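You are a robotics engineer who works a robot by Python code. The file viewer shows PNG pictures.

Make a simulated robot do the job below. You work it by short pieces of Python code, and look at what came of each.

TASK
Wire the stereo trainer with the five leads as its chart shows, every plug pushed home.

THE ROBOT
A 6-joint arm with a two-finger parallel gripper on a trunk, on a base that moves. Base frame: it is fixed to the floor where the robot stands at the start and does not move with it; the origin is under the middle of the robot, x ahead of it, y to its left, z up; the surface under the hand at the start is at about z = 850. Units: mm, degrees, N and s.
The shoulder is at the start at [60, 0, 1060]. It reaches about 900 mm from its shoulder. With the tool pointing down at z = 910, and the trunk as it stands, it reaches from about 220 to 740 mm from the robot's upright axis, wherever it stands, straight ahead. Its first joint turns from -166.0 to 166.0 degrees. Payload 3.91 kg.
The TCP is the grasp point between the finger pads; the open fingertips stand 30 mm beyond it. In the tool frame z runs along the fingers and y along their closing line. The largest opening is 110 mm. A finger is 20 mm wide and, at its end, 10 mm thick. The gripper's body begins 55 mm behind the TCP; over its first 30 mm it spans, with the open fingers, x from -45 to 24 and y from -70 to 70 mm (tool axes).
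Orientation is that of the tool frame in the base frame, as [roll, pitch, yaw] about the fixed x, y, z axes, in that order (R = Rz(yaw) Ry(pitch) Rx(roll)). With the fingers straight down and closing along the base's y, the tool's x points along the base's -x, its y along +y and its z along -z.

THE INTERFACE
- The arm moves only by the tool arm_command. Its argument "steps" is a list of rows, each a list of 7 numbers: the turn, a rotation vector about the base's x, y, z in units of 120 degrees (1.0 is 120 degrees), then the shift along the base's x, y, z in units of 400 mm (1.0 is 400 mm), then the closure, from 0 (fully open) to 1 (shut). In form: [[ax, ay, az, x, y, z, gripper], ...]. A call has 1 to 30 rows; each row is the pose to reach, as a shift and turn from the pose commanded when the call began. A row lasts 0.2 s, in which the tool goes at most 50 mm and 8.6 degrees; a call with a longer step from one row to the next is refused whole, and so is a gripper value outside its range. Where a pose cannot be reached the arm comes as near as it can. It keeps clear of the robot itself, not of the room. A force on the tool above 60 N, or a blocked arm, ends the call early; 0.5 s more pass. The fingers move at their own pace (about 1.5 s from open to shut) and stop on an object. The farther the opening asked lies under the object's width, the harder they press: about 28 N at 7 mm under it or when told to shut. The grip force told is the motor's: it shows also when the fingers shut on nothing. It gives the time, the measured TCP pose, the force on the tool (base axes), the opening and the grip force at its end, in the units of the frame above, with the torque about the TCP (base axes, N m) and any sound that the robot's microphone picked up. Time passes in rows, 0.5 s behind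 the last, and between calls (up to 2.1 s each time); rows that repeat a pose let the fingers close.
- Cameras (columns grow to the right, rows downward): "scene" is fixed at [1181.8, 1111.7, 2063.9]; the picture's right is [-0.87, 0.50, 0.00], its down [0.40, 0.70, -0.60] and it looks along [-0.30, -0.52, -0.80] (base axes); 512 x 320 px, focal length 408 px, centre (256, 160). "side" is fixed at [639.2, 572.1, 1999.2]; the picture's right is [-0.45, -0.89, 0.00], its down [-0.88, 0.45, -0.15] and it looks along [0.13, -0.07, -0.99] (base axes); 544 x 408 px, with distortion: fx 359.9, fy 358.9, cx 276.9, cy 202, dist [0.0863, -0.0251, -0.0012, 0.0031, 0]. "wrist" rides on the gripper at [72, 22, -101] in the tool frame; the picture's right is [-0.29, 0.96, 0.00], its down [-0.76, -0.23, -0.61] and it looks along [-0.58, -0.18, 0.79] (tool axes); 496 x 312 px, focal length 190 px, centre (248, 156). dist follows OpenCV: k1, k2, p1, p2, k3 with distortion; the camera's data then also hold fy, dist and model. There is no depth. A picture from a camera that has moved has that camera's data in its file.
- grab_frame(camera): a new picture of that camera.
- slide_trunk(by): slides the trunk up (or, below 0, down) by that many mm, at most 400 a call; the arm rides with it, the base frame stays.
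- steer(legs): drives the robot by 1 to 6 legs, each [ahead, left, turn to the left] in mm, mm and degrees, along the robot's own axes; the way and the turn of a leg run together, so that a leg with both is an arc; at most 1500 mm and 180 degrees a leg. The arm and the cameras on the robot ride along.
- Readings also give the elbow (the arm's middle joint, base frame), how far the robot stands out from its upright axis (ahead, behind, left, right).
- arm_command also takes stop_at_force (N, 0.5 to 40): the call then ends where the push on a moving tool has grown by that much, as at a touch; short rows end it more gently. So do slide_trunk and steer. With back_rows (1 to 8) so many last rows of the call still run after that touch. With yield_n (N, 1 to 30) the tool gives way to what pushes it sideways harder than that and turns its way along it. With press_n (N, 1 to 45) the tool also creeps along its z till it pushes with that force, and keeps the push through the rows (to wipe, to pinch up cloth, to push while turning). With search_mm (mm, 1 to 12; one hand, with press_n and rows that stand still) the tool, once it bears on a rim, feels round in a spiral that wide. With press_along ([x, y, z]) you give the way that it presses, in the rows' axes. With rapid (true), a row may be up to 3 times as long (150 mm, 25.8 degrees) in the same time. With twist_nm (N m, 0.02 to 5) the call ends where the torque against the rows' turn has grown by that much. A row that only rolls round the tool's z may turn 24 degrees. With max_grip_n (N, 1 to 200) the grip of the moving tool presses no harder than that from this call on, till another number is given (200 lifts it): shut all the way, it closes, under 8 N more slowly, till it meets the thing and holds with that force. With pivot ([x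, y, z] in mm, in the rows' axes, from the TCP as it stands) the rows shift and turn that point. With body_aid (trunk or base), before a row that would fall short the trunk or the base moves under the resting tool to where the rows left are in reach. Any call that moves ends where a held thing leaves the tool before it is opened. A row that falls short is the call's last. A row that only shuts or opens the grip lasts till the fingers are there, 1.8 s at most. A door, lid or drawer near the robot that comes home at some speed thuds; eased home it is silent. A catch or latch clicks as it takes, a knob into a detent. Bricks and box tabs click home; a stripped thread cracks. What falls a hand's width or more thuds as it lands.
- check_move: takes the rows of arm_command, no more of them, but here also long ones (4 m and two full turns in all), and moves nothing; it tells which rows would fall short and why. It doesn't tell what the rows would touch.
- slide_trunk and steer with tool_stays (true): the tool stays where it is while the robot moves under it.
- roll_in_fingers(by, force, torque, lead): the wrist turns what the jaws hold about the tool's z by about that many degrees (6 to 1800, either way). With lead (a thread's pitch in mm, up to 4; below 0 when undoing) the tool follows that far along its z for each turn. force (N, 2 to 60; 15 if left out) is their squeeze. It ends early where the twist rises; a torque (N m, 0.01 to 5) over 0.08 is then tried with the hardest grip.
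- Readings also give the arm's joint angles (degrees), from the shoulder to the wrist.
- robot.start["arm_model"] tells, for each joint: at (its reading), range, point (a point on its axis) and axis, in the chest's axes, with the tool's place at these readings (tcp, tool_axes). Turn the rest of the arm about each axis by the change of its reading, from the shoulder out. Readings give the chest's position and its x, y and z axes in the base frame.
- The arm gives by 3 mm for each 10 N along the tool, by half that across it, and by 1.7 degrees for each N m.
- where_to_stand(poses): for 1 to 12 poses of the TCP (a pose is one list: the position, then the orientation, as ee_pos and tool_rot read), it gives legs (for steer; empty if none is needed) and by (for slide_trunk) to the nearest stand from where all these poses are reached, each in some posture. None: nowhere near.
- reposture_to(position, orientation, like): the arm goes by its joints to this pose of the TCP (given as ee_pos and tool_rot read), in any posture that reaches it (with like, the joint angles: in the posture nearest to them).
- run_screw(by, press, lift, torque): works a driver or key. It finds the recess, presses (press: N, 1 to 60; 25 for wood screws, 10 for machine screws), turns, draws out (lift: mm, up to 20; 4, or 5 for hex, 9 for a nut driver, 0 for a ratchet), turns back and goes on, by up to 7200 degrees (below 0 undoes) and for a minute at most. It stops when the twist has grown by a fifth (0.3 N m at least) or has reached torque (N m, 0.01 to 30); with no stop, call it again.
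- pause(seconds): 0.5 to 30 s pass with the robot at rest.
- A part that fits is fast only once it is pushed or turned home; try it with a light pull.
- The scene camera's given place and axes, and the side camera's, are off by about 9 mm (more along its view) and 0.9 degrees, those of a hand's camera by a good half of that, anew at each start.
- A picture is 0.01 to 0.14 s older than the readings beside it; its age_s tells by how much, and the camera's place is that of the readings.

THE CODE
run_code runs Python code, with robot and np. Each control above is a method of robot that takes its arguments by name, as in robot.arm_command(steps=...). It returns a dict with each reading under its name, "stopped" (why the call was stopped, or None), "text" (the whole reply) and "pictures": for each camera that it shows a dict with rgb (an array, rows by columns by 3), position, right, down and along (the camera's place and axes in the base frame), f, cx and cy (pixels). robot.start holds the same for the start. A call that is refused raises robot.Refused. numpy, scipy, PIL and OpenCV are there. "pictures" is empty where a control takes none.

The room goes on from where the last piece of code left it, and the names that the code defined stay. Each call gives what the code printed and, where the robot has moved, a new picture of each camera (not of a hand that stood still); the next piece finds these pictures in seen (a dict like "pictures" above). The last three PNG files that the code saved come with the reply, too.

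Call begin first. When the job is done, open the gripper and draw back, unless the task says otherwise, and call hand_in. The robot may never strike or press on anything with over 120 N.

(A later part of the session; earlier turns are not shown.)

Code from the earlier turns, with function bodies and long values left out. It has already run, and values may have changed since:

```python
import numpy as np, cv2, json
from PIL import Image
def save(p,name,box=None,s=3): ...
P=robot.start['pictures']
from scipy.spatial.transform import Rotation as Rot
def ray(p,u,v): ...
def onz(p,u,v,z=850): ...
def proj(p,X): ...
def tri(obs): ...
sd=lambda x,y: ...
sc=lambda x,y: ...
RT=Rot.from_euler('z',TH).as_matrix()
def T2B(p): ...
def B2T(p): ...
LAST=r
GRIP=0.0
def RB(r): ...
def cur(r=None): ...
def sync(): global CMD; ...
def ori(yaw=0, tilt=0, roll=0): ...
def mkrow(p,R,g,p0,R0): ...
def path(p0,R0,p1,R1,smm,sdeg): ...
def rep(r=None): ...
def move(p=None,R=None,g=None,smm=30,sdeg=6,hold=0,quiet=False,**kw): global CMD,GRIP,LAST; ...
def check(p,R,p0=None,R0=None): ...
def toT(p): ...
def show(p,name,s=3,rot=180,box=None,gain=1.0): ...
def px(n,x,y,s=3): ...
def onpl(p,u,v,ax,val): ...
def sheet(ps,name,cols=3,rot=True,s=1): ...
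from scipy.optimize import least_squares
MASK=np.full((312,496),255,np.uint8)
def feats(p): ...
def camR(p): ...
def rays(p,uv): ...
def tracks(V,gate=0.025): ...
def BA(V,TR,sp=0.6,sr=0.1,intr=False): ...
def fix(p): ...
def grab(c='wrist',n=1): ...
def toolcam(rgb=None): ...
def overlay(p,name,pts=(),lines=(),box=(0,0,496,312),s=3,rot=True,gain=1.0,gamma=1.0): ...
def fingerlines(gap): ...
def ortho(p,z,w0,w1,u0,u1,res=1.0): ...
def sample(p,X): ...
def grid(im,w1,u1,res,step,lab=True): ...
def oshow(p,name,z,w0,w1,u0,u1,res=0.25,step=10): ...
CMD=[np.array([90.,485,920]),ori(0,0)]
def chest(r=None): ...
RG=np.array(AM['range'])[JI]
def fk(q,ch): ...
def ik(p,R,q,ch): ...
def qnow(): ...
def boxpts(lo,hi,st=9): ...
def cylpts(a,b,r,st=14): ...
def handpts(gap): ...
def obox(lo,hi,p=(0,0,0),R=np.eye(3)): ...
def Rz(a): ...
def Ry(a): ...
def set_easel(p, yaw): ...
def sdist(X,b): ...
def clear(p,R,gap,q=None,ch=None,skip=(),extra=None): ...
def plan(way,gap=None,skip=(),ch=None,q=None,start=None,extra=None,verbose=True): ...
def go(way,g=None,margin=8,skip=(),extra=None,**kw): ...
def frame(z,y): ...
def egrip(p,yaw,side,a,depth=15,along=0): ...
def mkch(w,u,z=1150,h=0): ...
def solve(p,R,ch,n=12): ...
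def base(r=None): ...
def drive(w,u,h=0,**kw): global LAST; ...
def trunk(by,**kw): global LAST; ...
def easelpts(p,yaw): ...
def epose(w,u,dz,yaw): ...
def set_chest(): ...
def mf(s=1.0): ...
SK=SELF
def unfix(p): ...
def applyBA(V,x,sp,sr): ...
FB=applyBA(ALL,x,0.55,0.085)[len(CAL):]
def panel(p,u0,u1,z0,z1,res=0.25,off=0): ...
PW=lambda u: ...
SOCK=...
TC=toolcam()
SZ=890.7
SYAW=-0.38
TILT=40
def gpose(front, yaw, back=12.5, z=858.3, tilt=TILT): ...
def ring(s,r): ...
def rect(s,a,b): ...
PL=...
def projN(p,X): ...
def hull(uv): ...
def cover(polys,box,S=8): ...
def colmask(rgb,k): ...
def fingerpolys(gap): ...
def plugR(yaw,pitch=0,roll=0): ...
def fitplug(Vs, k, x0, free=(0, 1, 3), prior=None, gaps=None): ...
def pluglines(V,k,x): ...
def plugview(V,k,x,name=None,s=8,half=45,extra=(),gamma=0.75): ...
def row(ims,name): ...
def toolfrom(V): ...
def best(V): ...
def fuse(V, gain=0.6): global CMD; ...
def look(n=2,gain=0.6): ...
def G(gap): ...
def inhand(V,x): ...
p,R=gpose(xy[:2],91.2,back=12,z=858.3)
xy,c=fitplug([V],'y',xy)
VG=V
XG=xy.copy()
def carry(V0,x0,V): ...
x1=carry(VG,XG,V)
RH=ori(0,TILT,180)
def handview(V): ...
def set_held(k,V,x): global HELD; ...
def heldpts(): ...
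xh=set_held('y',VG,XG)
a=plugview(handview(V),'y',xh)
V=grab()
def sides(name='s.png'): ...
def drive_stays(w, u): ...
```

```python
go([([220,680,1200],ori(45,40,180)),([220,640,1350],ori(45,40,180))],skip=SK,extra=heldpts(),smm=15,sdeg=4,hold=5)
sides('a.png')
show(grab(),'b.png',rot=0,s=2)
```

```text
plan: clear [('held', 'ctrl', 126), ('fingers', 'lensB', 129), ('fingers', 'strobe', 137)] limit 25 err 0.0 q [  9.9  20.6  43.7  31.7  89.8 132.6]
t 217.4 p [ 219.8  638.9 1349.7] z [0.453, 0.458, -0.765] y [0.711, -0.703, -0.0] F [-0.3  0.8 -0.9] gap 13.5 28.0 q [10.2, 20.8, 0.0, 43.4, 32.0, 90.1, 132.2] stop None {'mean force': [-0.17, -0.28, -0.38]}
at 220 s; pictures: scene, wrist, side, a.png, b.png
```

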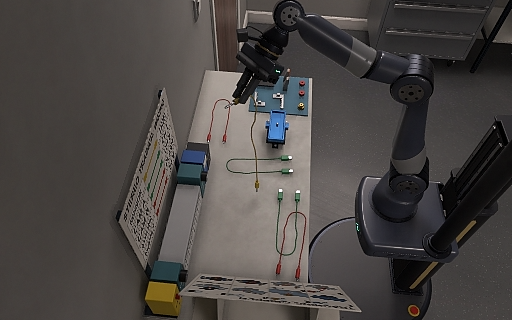

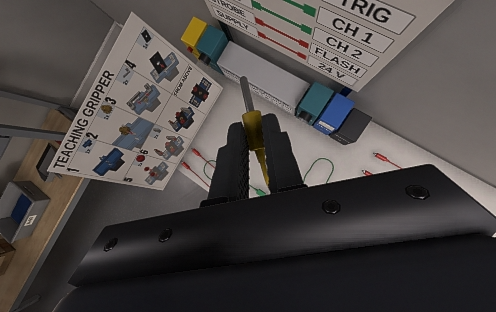

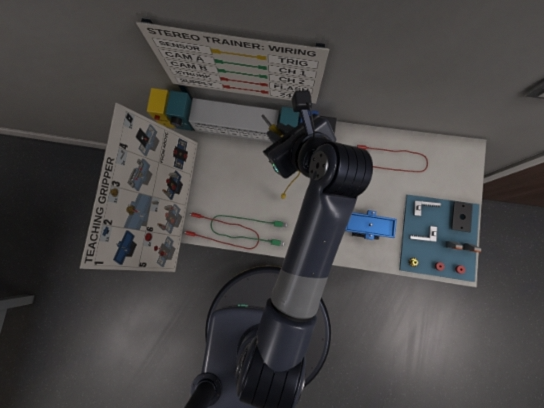

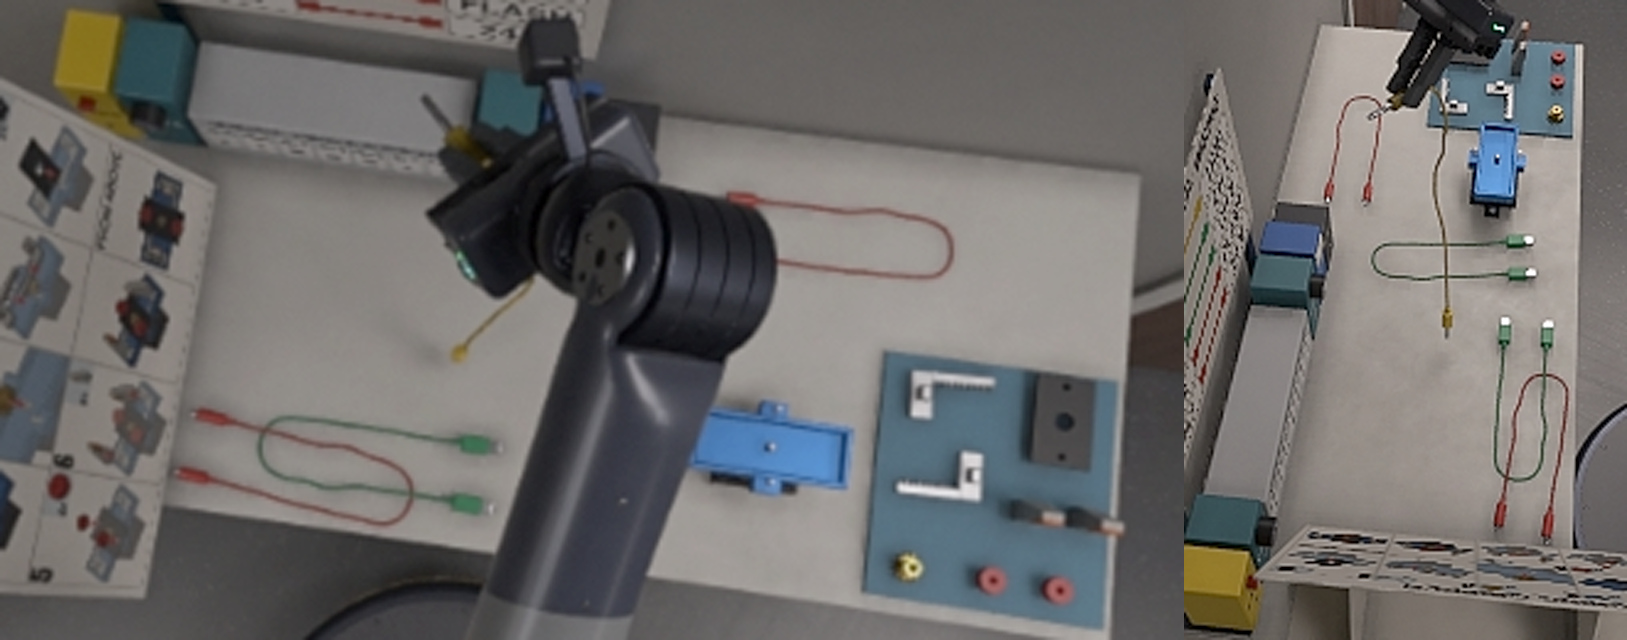

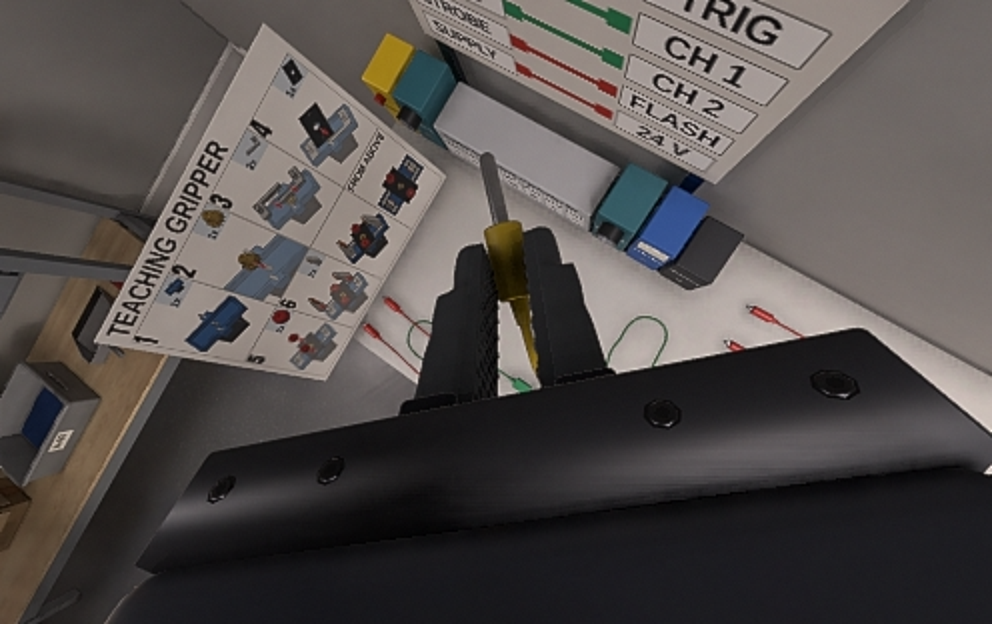

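```python
SD0=toT(P['side']); SC0=toT(P['scene'])
sp=lambda x,y:(SD0,130+x/3.2,85+y/3.2)
cp=lambda x,y:(SC0,150+(x-1184)*180/443,60+y*260/640)
print(tri([sp(458,354),cp(1447,322)]))
go([([240,660,1335],ori(45,40,180)),([245,720,1270],ori(45,40,180)),([250,800,1170],ori(45,40,180))],skip=SK,extra=heldpts(),smm=10,sdeg=4,hold=0)
sides('a.png')
drive_stays(-345,960)
go([([260,850,1050],ori(15,40,180))],skip=SK,extra=heldpts(),smm=12,sdeg=3)
sides('b.png');
```

```text
(array([185.6, 647.2, 919.3]), [7.6, 7.6])
plan: clear [('held', 'chart', 154), ('body', 'chart', 161), ('fingers', 'chart', 167)] limit 26 err 0.3 q [-11.4  23.3  71.3  26.2  53.4 136.8]
t 228.6 p [ 250.9  799.5 1170.9] z [0.453, 0.456, -0.766] y [0.71, -0.705, 0.0] F [ 0.   0.  -0.1] gap 13.5 27.2 q [-11.1, 23.3, 0.0, 71.1, 26.5, 53.8, 136.2] stop None {}
drive check 34.807478324019584 0.2781983335927885 124.50147663664686 [ 30.2  33.   57.4  39.1  80.2 101.3]
base [-344.5  961.9    0.1] None
t 238.3 p [ 249.6  796.4 1171. ] z [0.456, 0.457, -0.764] y [0.708, -0.706, -0.0] F [ 0.4  0.3 -0.9] gap 13.5 27.9 q [30.5, 33.3, 0.0, 56.8, 39.2, 80.6, 101.1] stop None {}
plan: clear [('held', 'ctrl', 85), ('held', 'left', 101), ('held', 'lensA', 106)] limit 40 err 0.0 q [ 19.   28.4  85.8  36.8  36.8 121.7]
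t 241.2 p [ 259.6  848.9 1049.4] z [0.621, 0.166, -0.766] y [0.259, -0.966, 0.001] F [ 0.3 -0.2 -0.2] gap 13.5 27.3 q [19.2, 28.5, 0.0, 85.9, 37.1, 36.7, 121.2] stop None {}
at 241 s; pictures: scene, wrist, side, a.png, b.png
```

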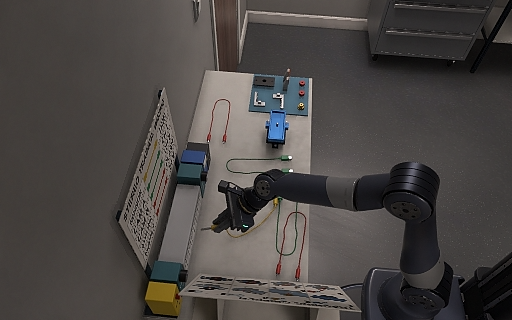

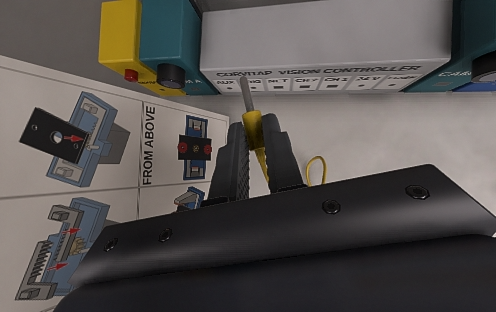

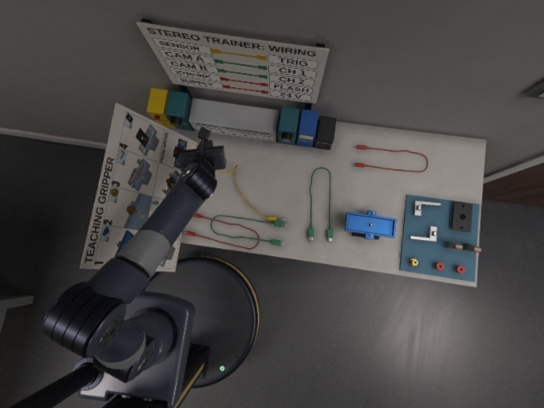

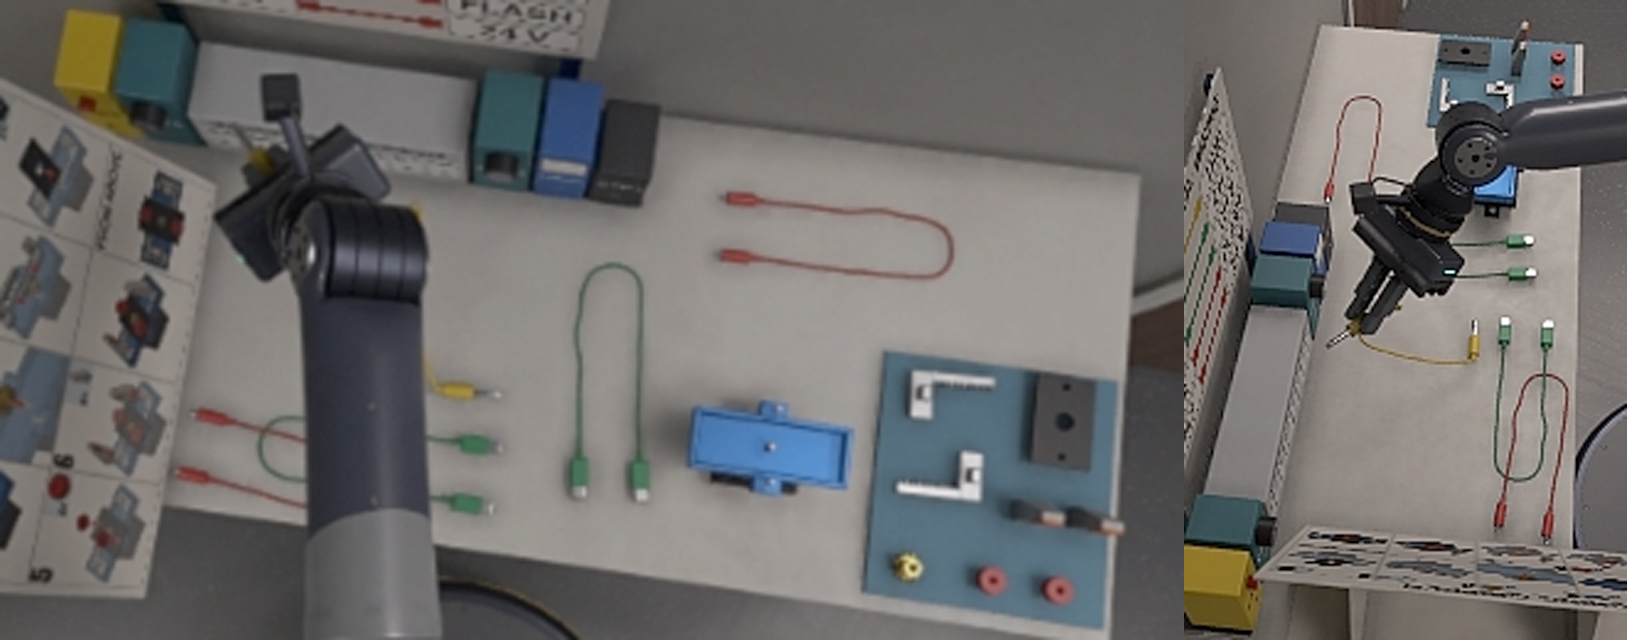

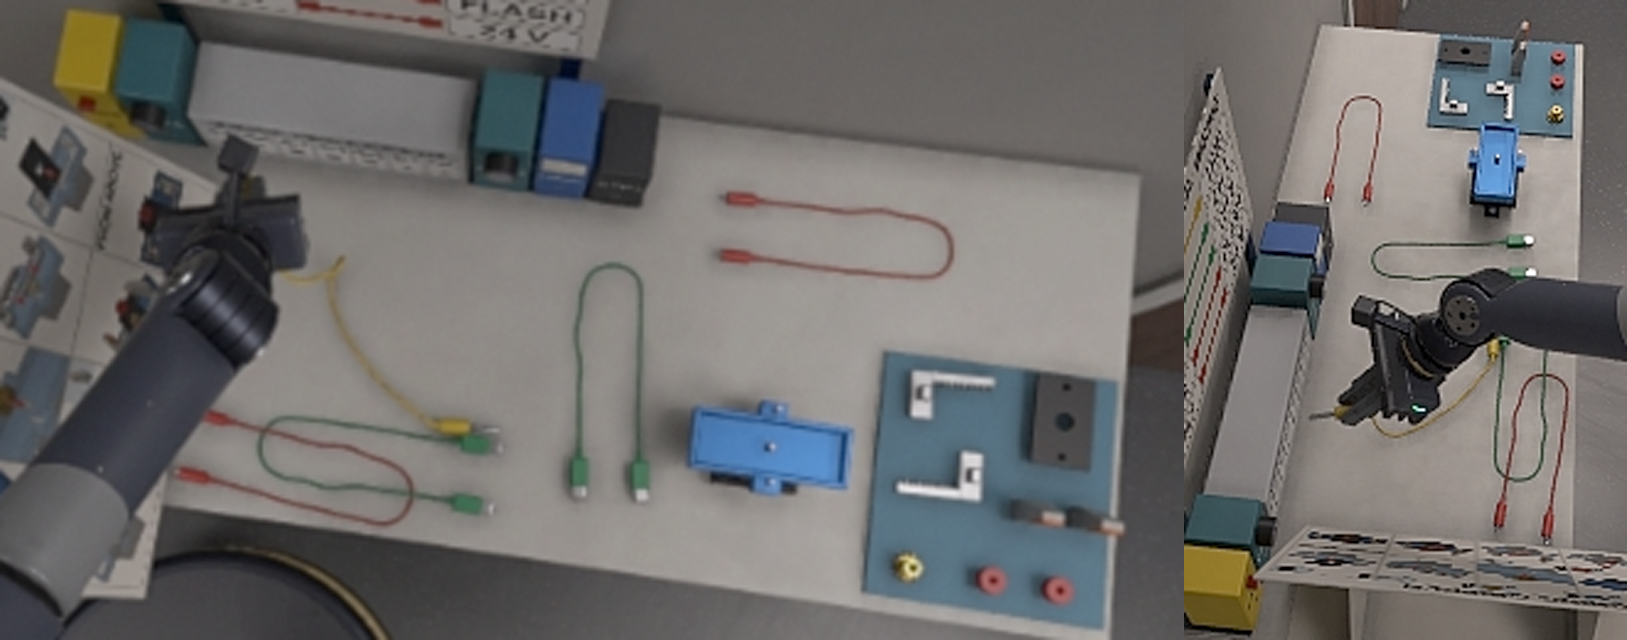

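```python
def sock(n): u=SOCK[n]; return np.array([PW(u),u,SZ])
NRM=Rz(SYAW)@[1,0,0]
def ipose(n,gapf,du=0,dz=0):
    # hand pose with the plug body's front gapf before the panel; plug axis along the socket
    x=HELD['x']; Rw=Rz(SYAW)@plugR(*x[3:]).T
    return sock(n)+Rz(SYAW)@[-gapf,du,dz]-Rw@x[:3],Rw@RH
def sockring(n,k):
    c=sock(n)
    if k=='g': return c+np.array([[0,6.5,4.5],[0,-6.5,4.5],[0,-6.5,-4.5],[0,6.5,-4.5]])
    return c+ring(0,3.6)
def heldworld(V):
    p,R=V['pose']; x=HELD['x']; Rw=R@RH.T; e=Rot.from_matrix(Rw@plugR(*x[3:])).as_euler('ZYX',degrees=True); return np.r_[p+Rw@x[:3],e[0],-e[1],e[2]]
p,R=ipose('TRIG',38)
go([(p+[-10,-5,50],R),(p,R)],skip=SK,extra=heldpts(),smm=12,sdeg=3,hold=2,margin=5)
V=look(3); xw=heldworld(V); print(xw,sock('TRIG'))
plugview(V,'y',xw,'a.png',extra=[sockring('TRIG','y')],half=60,s=8); show(V,'b.png',rot=0)
Image.fromarray(grid(panel(V,700,1000,850,990,0.25),990,1000,0.25,20)).save('c.png')
```

```text
plan: clear [('held', 'ctrl', 6), ('body', 'eg0', 11), ('body', 'eboard', 21)] limit 26 err 0.0 q [ 10.   43.5  89.6  40.1   9.6 132.8]
t 245.3 p [295.5 880.8 914.1] z [0.643, -0.004, -0.766] y [-0.005, -1.0, 0.001] F [-0.3  0.1  0. ] gap 13.5 28.1 q [10.2, 43.5, 0.0, 89.4, 40.3, 9.7, 132.5] stop None {'mean force': [0.12, 0.28, -0.14]}
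  off [ 1.2 -0.  -0.2] [-0.04, 0.02, 0.09]
[327.3 880.8 890.5  -0.3  -0.   -0. ] [364.1 880.5 890.7]
at 245 s; pictures: scene, wrist, side, a.png, b.png, c.png
```

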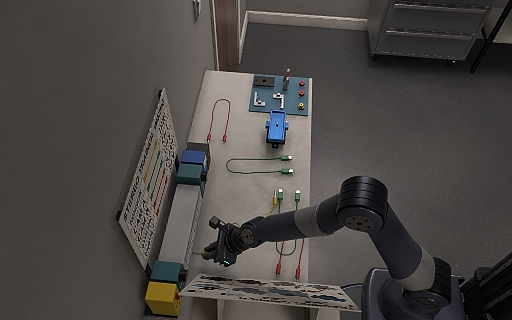

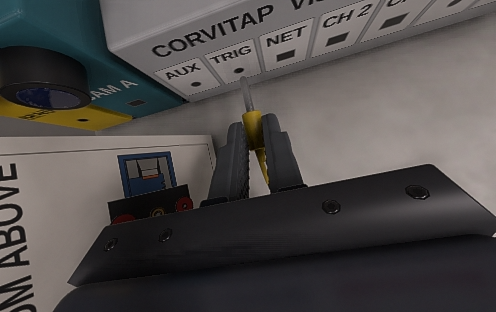

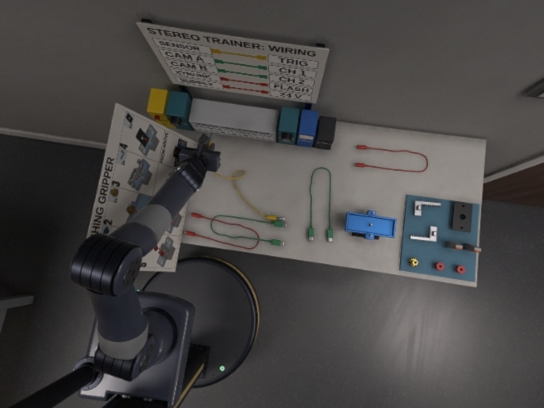

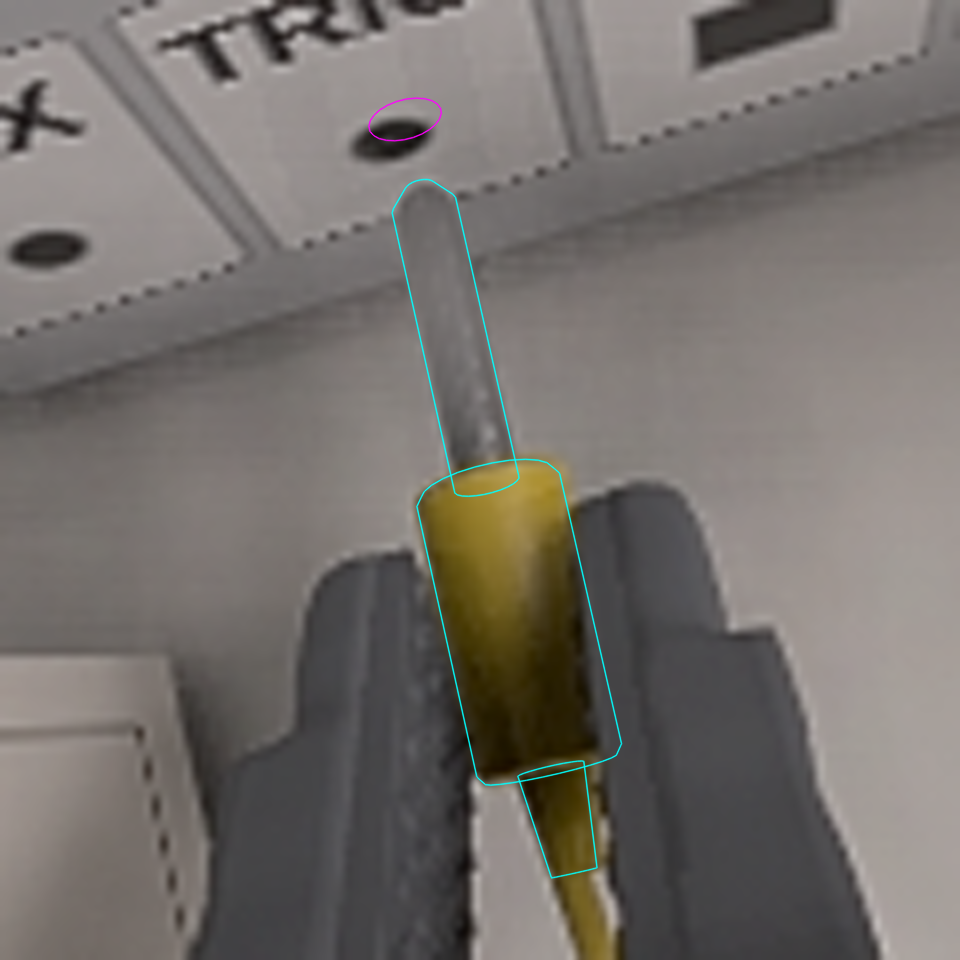

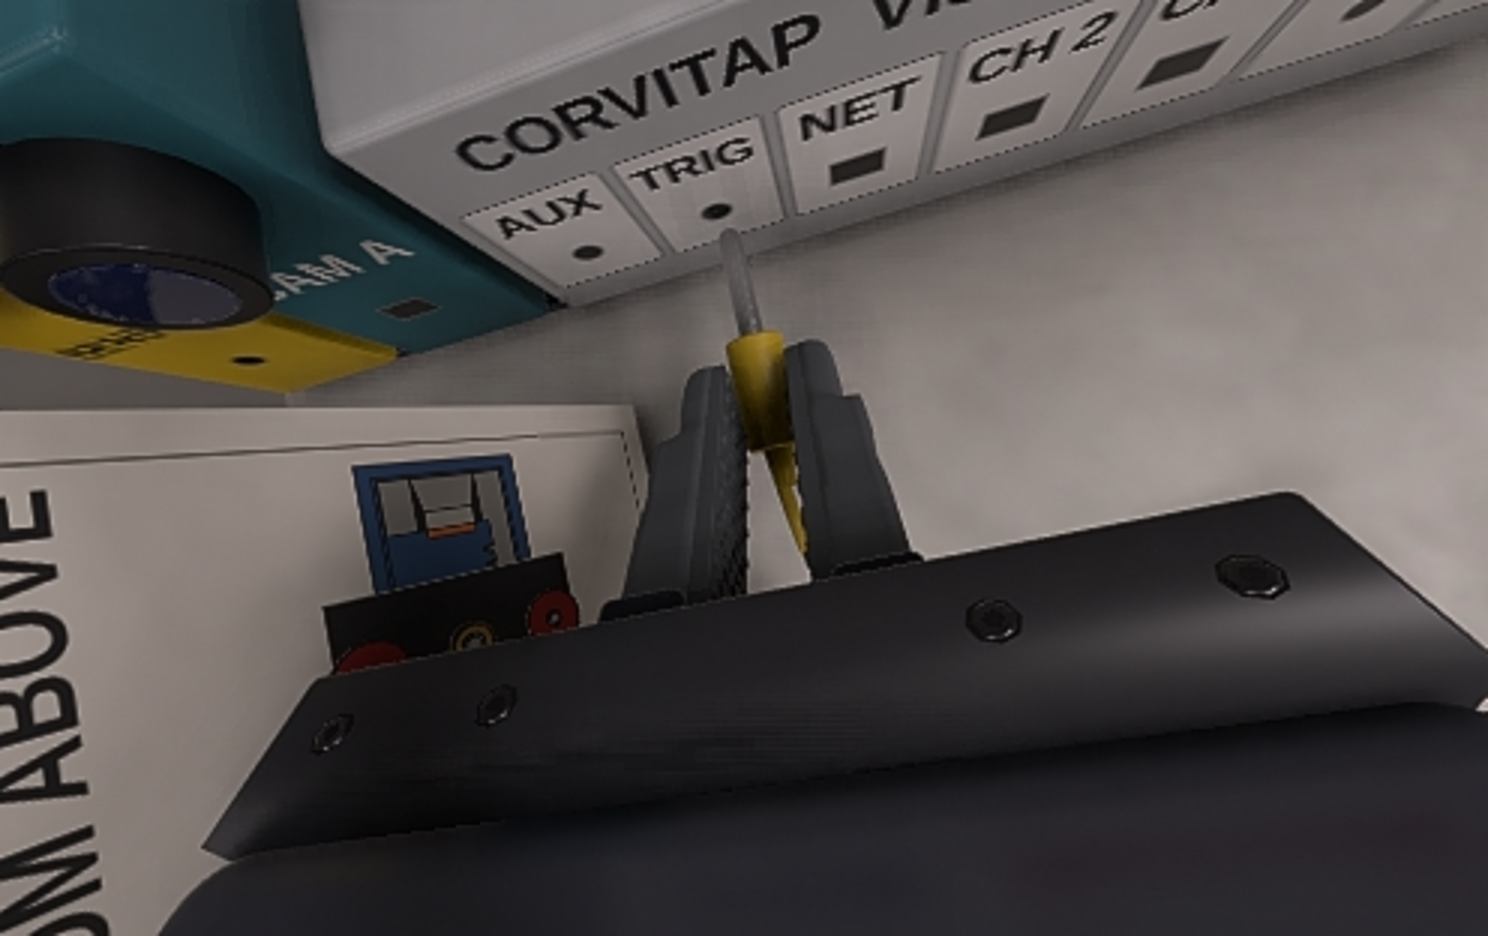

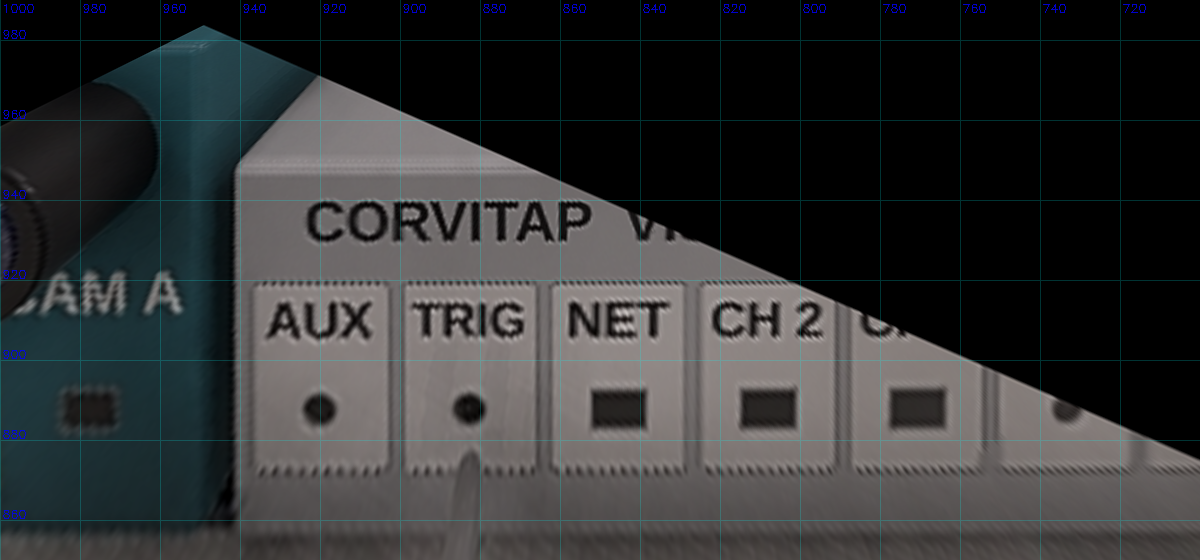

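```python
RES=0.25; U1,U0,Z1,Z0=1080,480,960,850
def handmask(V,held=None):
    m=cover(fingerpolys(V['gap']),np.array([0,0,496,312]),2)
    if held is not None: m=np.maximum(m,cover(pluglines(handview(V),held['k'],held['x']),np.array([0,0,496,312]),2))
    m=cv2.dilate(m,np.ones((5,5)))<0.1; m[:2]=0;m[-2:]=0;m[:,:2]=0;m[:,-2:]=0
    return m
def rect_(V,m):
    q=dict(V); q['rgb']=np.dstack([cv2.cvtColor(V['rgb'],cv2.COLOR_RGB2GRAY),m.astype(np.uint8)*255,V['rgb'].max(2)])
    a=panel(q,U0,U1,Z0,Z1,RES).astype(np.float32); return a[...,0],a[...,1]>250
def buildtex(Vs):
    S=[];Wt=[]
    us=np.arange(U1,U0,-RES)-RES/2
    for V in Vs:
        g,m=rect_(V,handmask(V)&(MASK>0)); lg=np.log(g+12); 
        bl=cv2.GaussianBlur(lg*m,(0,0),24)/(cv2.GaussianBlur(m.astype(np.float32),(0,0),24)+1e-6)
        d=np.hypot(us-V['position'][1],365-V['position'][0]); S.append(np.where(m&(d<330),lg-bl,np.nan))
    import warnings
    with warnings.catch_warnings():
        warnings.simplefilter('ignore'); return np.nan_to_num(np.nanmedian(S,0)).astype(np.float32)
TEX=buildtex(FB)
PATCH=[(u,SZ,11,8) for k,u in SOCK.items()]+[(u,912.5,15,7) for k,u in SOCK.items() if 690<u<920]+[(u,937,14,8) for u in range(705,925,28)]+[(SOCK[k]+d,919.5,10,7) for k in('SUPPLY','STROBE','CAMB','CAMA') for d in(-10,10)]
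def register(V,held=None,verbose=True,thr=0.75):
    m=handmask(V,held); W=dict(V); R0=camR(V); P0=V['position'].copy(); y=np.zeros(6)
    for it,sr in enumerate((7,2.5,1.5)):
        g,mm=rect_(W,m); lg=np.log(g+12); X=[];UV=[];sc_=[]
        for u,z,a,b in PATCH:
            c=(U1-u)/RES; r=(Z1-z)/RES; A=int(a/RES);B=int(b/RES);S=int(sr/RES); c=int(c);r=int(r)
            if r-B-S<0 or mm[r-B:r+B,c-A:c+A].mean()<0.999: continue
            t=TEX[r-B:r+B,c-A:c+A]
            if t.std()<0.03: continue
            cc=cv2.matchTemplate(lg[r-B-S:r+B+S,c-A-S:c+A+S],t,cv2.TM_CCOEFF_NORMED); j,i=np.unravel_index(cc.argmax(),cc.shape)
            if cc.max()<thr or not(0<j<2*S and 0<i<2*S): continue
            di=i+0.5*(cc[j,i-1]-cc[j,i+1])/(cc[j,i-1]-2*cc[j,i]+cc[j,i+1])-S; dj=j+0.5*(cc[j-1,i]-cc[j+1,i])/(cc[j-1,i]-2*cc[j,i]+cc[j+1,i])-S
            u2=u-di*RES; z2=z-dj*RES; X.append([PW(u),u,z]); UV.append(proj(W,[PW(u2),u2,z2])); sc_.append(cc.max())
        X=np.array(X);UV=np.array(UV)
        if len(X)<3: print('register: too few',len(X)); return V
        def cam(y):
            q=dict(V); q['position']=P0+y[:3]; q['right'],q['down'],q['along']=(Rot.from_rotvec(y[3:],degrees=True).as_matrix()@R0).T; return q
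        def res(y):
            e=(projN(cam(y),X)-UV)/0.2; n=np.linalg.norm(e,axis=1,keepdims=True)+1e-9; e=e*np.sqrt(4*np.log1p(n**2/4))/n if it else e/3
            return np.r_[e.ravel(),(y[:3]-PRI)/2.0,y[3:]/0.12]
        so=least_squares(res,y); y=so.x; W=cam(y)
    e=np.linalg.norm(projN(W,X)-UV,axis=1)
    Rt=camR(W)@camR(TC).T; W['pose']=(W['position']-Rt@TC['position'],Rt); W['shift']=W['pose'][0]-V['pose'][0]
    if verbose: print('  reg n',len(X),'px',round(float(np.median(e)),2),'shift',np.round(W['shift'],2).tolist(),'rot',np.round(y[3:],2).tolist(),'sd',np.round(np.sqrt(np.diag(np.linalg.inv(so.jac.T@so.jac)))[:3],2).tolist())
    return W
PRI=np.zeros(3)
Wv=register(V,HELD); xw=heldworld(Wv); print(xw,sock('TRIG'))
plugview(Wv,'y',xw,'a.png',extra=[sockring('TRIG','y')],half=60,s=8)
Image.fromarray(np.clip(TEX*150+128,0,255).astype(np.uint8)).resize((1800,330)).save('b.png')
```

```text
reg n 10 px 0.09 shift [0.46, -2.22, 1.74] rot [0.04, -0.07, 0.02] sd [0.23, 0.2, 0.16]
[327.8 878.6 892.3  -0.3   0.1  -0. ] [364.1 880.5 890.7]
at 245 s; pictures: a.png, b.png
```

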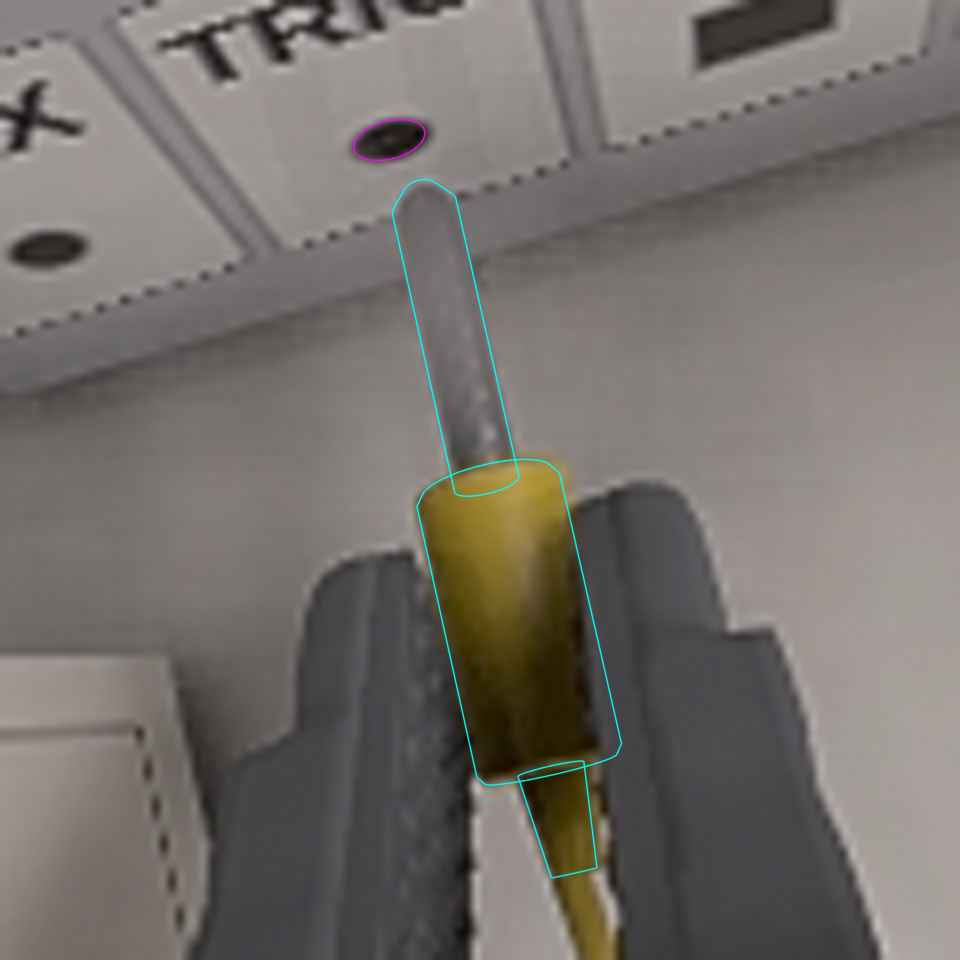

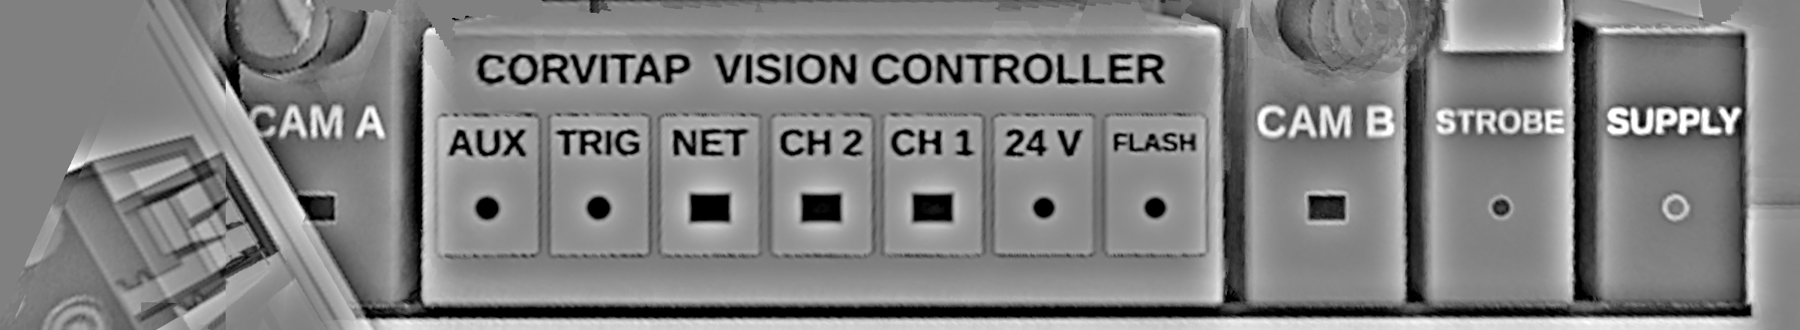

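```python
def state(n,V=None,name='a.png',half=60):
    V=V or look(2,gain=0); Wv=register(V,HELD); xw=heldworld(Wv); k=HELD['k']
    tip=xw[:3]+plugR(*xw[3:])@[PL[k]['L'],0,0]; e=Rz(-SYAW)@(tip-sock(n)); print('  tip-socket',np.round(e,2).tolist(),'front gap',round(float((sock(n)-xw[:3])@NRM),2),'ang',np.round(xw[3:]-[SYAW,0,0],2).tolist())
    im=plugview(Wv,k,xw,name,extra=[sockring(n,k)],half=half,s=int(800/2/half)); return e,Wv,im
move(CMD[0]+[3.5,2.0,-0.5],smm=2,hold=1)
e,Wv,im=state('TRIG',name=None)
move(CMD[0]+[0,-e[1],0],hold=1,quiet=True)
r=move(CMD[0]+NRM*(8-e[0]),smm=1,stop_at_force=4)
print(mf())
e,Wv,im2=state('TRIG',name=None); row([im,im2],'a.png')
```

```text
t 246.4 p [299.6 882.7 913.5] z [0.644, -0.005, -0.765] y [-0.006, -1.0, 0.001] F [ 0.2  0.  -0.4] gap 13.5 27.6 q [9.8, 43.8, 0.0, 88.8, 38.4, 9.8, 134.7] stop None {}
  off [1.3 0.2 0.7] [-0.02, -0.06, -0.01]
  reg n 11 px 0.14 shift [0.08, -1.0, 1.07] rot [0.02, -0.07, 0.07] sd [0.22, 0.19, 0.15]
  tip-socket [-2.39, 1.35, 1.29] front gap 32.39 ang [0.11, 0.12, -0.02]
t 249.5 p [309.6 880.6 913.3] z [0.639, -0.0, -0.769] y [-0.002, -1.0, -0.001] F [-1.   1.  -1.8] gap 13.5 27.8 q [9.8, 44.9, 0.0, 86.5, 33.8, 11.0, 139.3] stop None {}
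(array([-1. ,  0.4, -2. ]), array([0. , 0.1, 0. ]))
  off [ 0.6 -0.1 -0.5] [0.11, 0.27, 0.13]
  reg n 11 px 0.12 shift [-0.08, -0.92, 1.93] rot [-0.03, -0.11, 0.0] sd [0.2, 0.16, 0.13]
  tip-socket [7.02, -0.17, 0.68] front gap 22.98 ang [0.18, -0.17, 0.04]
at 251 s; pictures: scene, wrist, side, a.png
```

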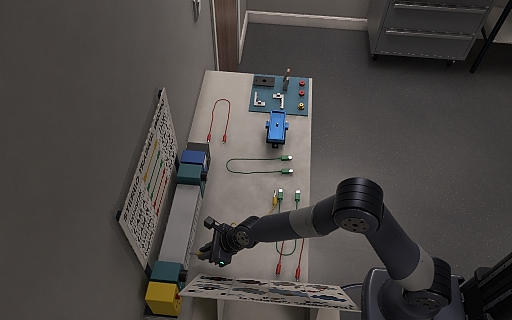

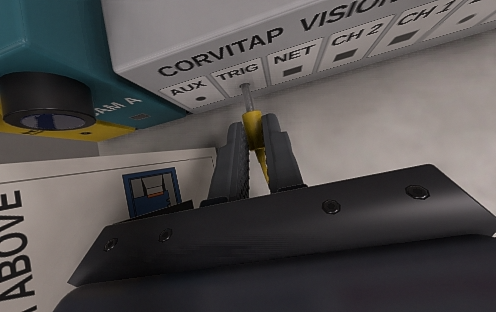

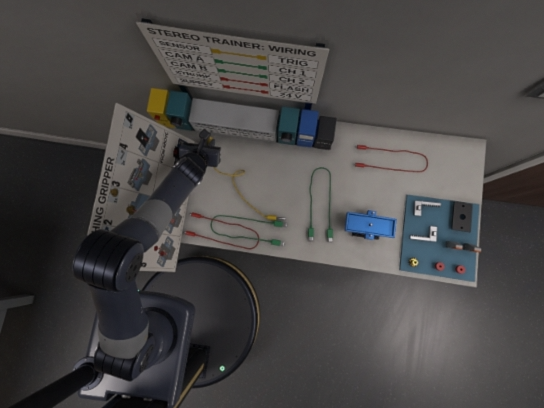

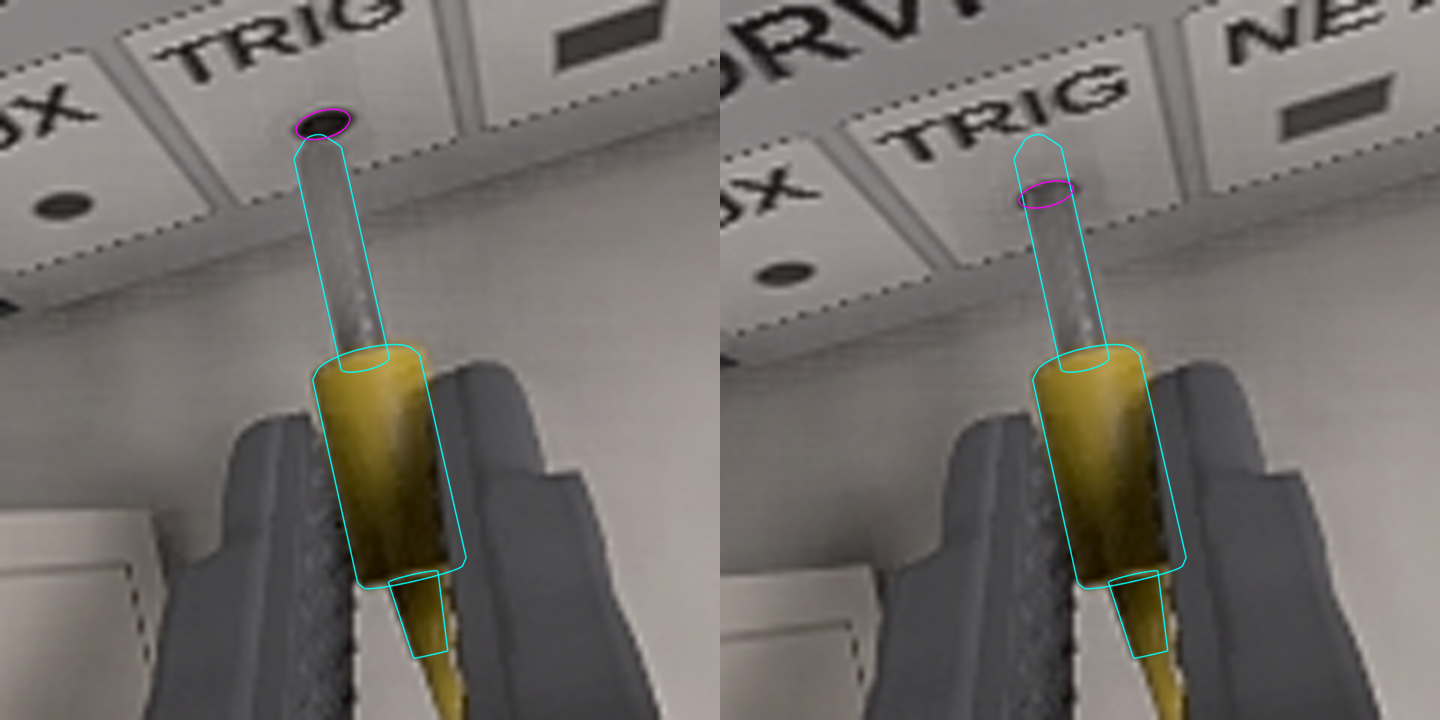

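```python
def step(d,lim=20,smm=1.0):
    global LAST,CMD
    p=CMD[0]+np.array(d,float); W=path(CMD[0],CMD[1],p,CMD[1],smm,3); W+=[W[-1]]*3
    LAST=robot.arm_command(steps=[mkrow(a,b,GRIP,*CMD) for a,b in W],stop_at_force=lim)
    if LAST['stopped']: sync()
    else: CMD=[p,CMD[1]]
    f=RT.T@np.array(LAST.get('mean force',LAST['force']))
    snd=[l for l in LAST['text'].split('\n') if 'sound' in l or 'click' in l or 'heard' in l]
    print('  p',cur()[0],'F',f,'T',np.round(RT.T@np.array(LAST['torque']),2).tolist(),'STOP' if LAST['stopped'] else '',snd); return f
f=step([0,0,-0.5])
for i in range(5):
    f=step(NRM*4+np.array([0,f[1],f[2]])*0.12,lim=10)
    if LAST['stopped']: break
e,Wv,im=state('TRIG')
```

```text
p [310.  881.6 913.5] F [-0.4 -0.  -1.6] T [-0.01, 0.07, 0.01]  []
  p [313.  880.7 913.6] F [-1.7  1.   1.2] T [0.02, -0.01, 0.14]  []
  p [315.9 881.5 913.4] F [-3.1 -0.1 -0.5] T [-0.03, 0.08, -0.02]  []
  p [318.5 880.5 913.3] F [-3.3  0.1 -0.4] T [0.01, 0.08, 0.03]  []
  p [320.7 880.2 913. ] F [-7.6  0.4  0.6] T [-0.02, 0.12, -0.05]  []
  p [324.3 882.1 913.7] F [-9.1  0.9  0.4] T [0.05, 0.15, 0.05]  []
  off [-4.   0.5  0.6] [0.08, 0.43, 0.07]
  reg n 12 px 0.13 shift [0.42, -1.58, 1.35] rot [0.03, -0.13, 0.02] sd [0.18, 0.15, 0.1]
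  tip-socket [22.84, -0.09, 0.43] front gap 7.16 ang [0.15, -0.31, 0.09]
at 261 s; pictures: scene, wrist, side, a.png
```

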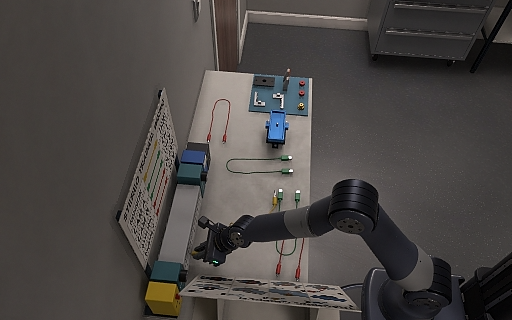

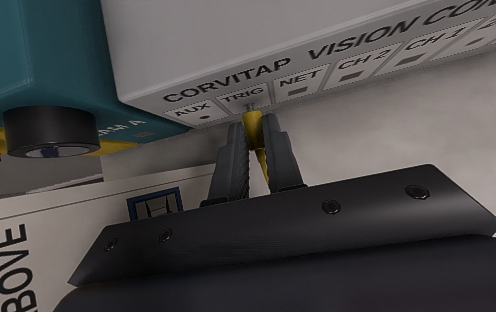

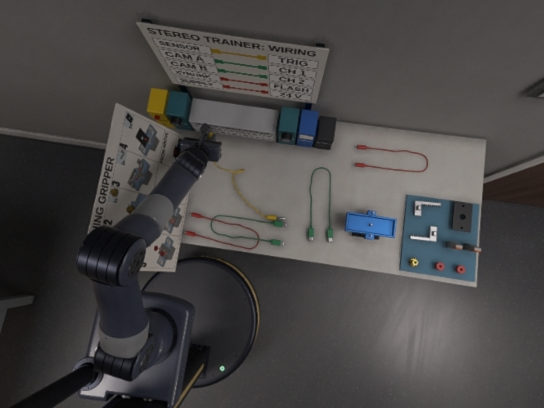

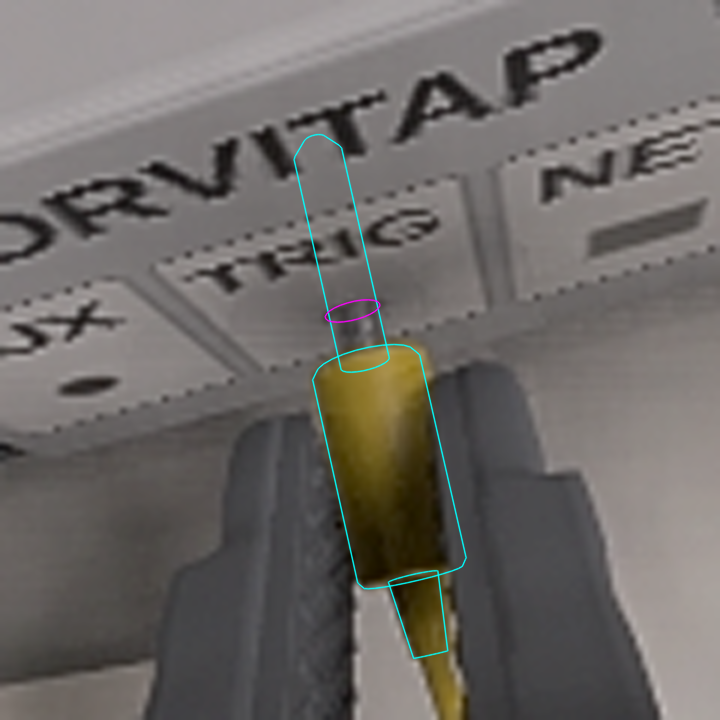

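```python
for i in range(9):
    f=step(NRM*2+np.array([0,f[1],f[2]])*0.08,lim=12)
    if LAST['stopped'] or f[0]<-20: break
print(LAST['text'])
e,Wv,im=state('TRIG')
```

```text
p [327.1 880.8 913. ] F [-9.   0.4  1.1] T [0.01, 0.18, -0.02]  []
  p [328.8 880.5 913.3] F [-9.1  1.   0.7] T [0.05, 0.19, 0.05]  []
  p [330.6 880.7 913.9] F [-9.4  0.   0.2] T [0.04, 0.2, -0.02]  ['heard: snap']
  p [331.1 881.1 914. ] F [-10.5   1.3   0.5] T [0.04, 0.17, 0.06]  []
  p [331.2 881.1 914.1] F [-15.8   1.3   1.2] T [0.07, 0.23, -0.01]  []
  p [331.3 881.1 914.2] F [-19.8   0.8   1.6] T [0.02, 0.27, -0.02]  []
  p [331.4 881.2 914.2] F [-24.2   0.1   2.2] T [-0.01, 0.4, -0.01]  []
time_s: 270.3
ee_pos: [1067.9, 601.7, 914.2]
tool_rot: [-179.9, -38.8, -35.3]
force: [-19.3, 14.5, 2.5]
mean force: [-19.71, 13.98, 2.19]
torque: [0.22, 0.34, -0.01]
finger_gap: 13.5
finger_force: 27.8
joint angles: [9.3, 48.0, 0.0, 80.2, 23.2, 14.6, 150.4]
elbow: [791.0, 844.1, 1305.3]
joints allow a turn about the tool's z of: [20.0, -320.0]
trunk travel left (down, up): [-478.0, 112.0]
robot x, y, heading: [560.3, 1055.4, -34.9]
stands out: [704.0, 296.0, 296.0, 296.0]
chest position: [558.5, 1054.9, 1037.7]
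chest axes: [[0.8189, -0.5739, 0.0011], [0.5739, 0.8189, -0.0003], [-0.0007, 0.0009, 1.0]]
  off [-10.6  -0.1   1. ] [0.11, 1.14, 0.09]
  reg n 13 px 0.15 shift [0.92, -1.31, 0.74] rot [0.04, -0.13, -0.01] sd [0.17, 0.14, 0.09]
  tip-socket [30.45, 0.02, -0.08] front gap -0.46 ang [0.13, -1.02, 0.12]
at 270 s; pictures: scene, wrist, side, a.png
```

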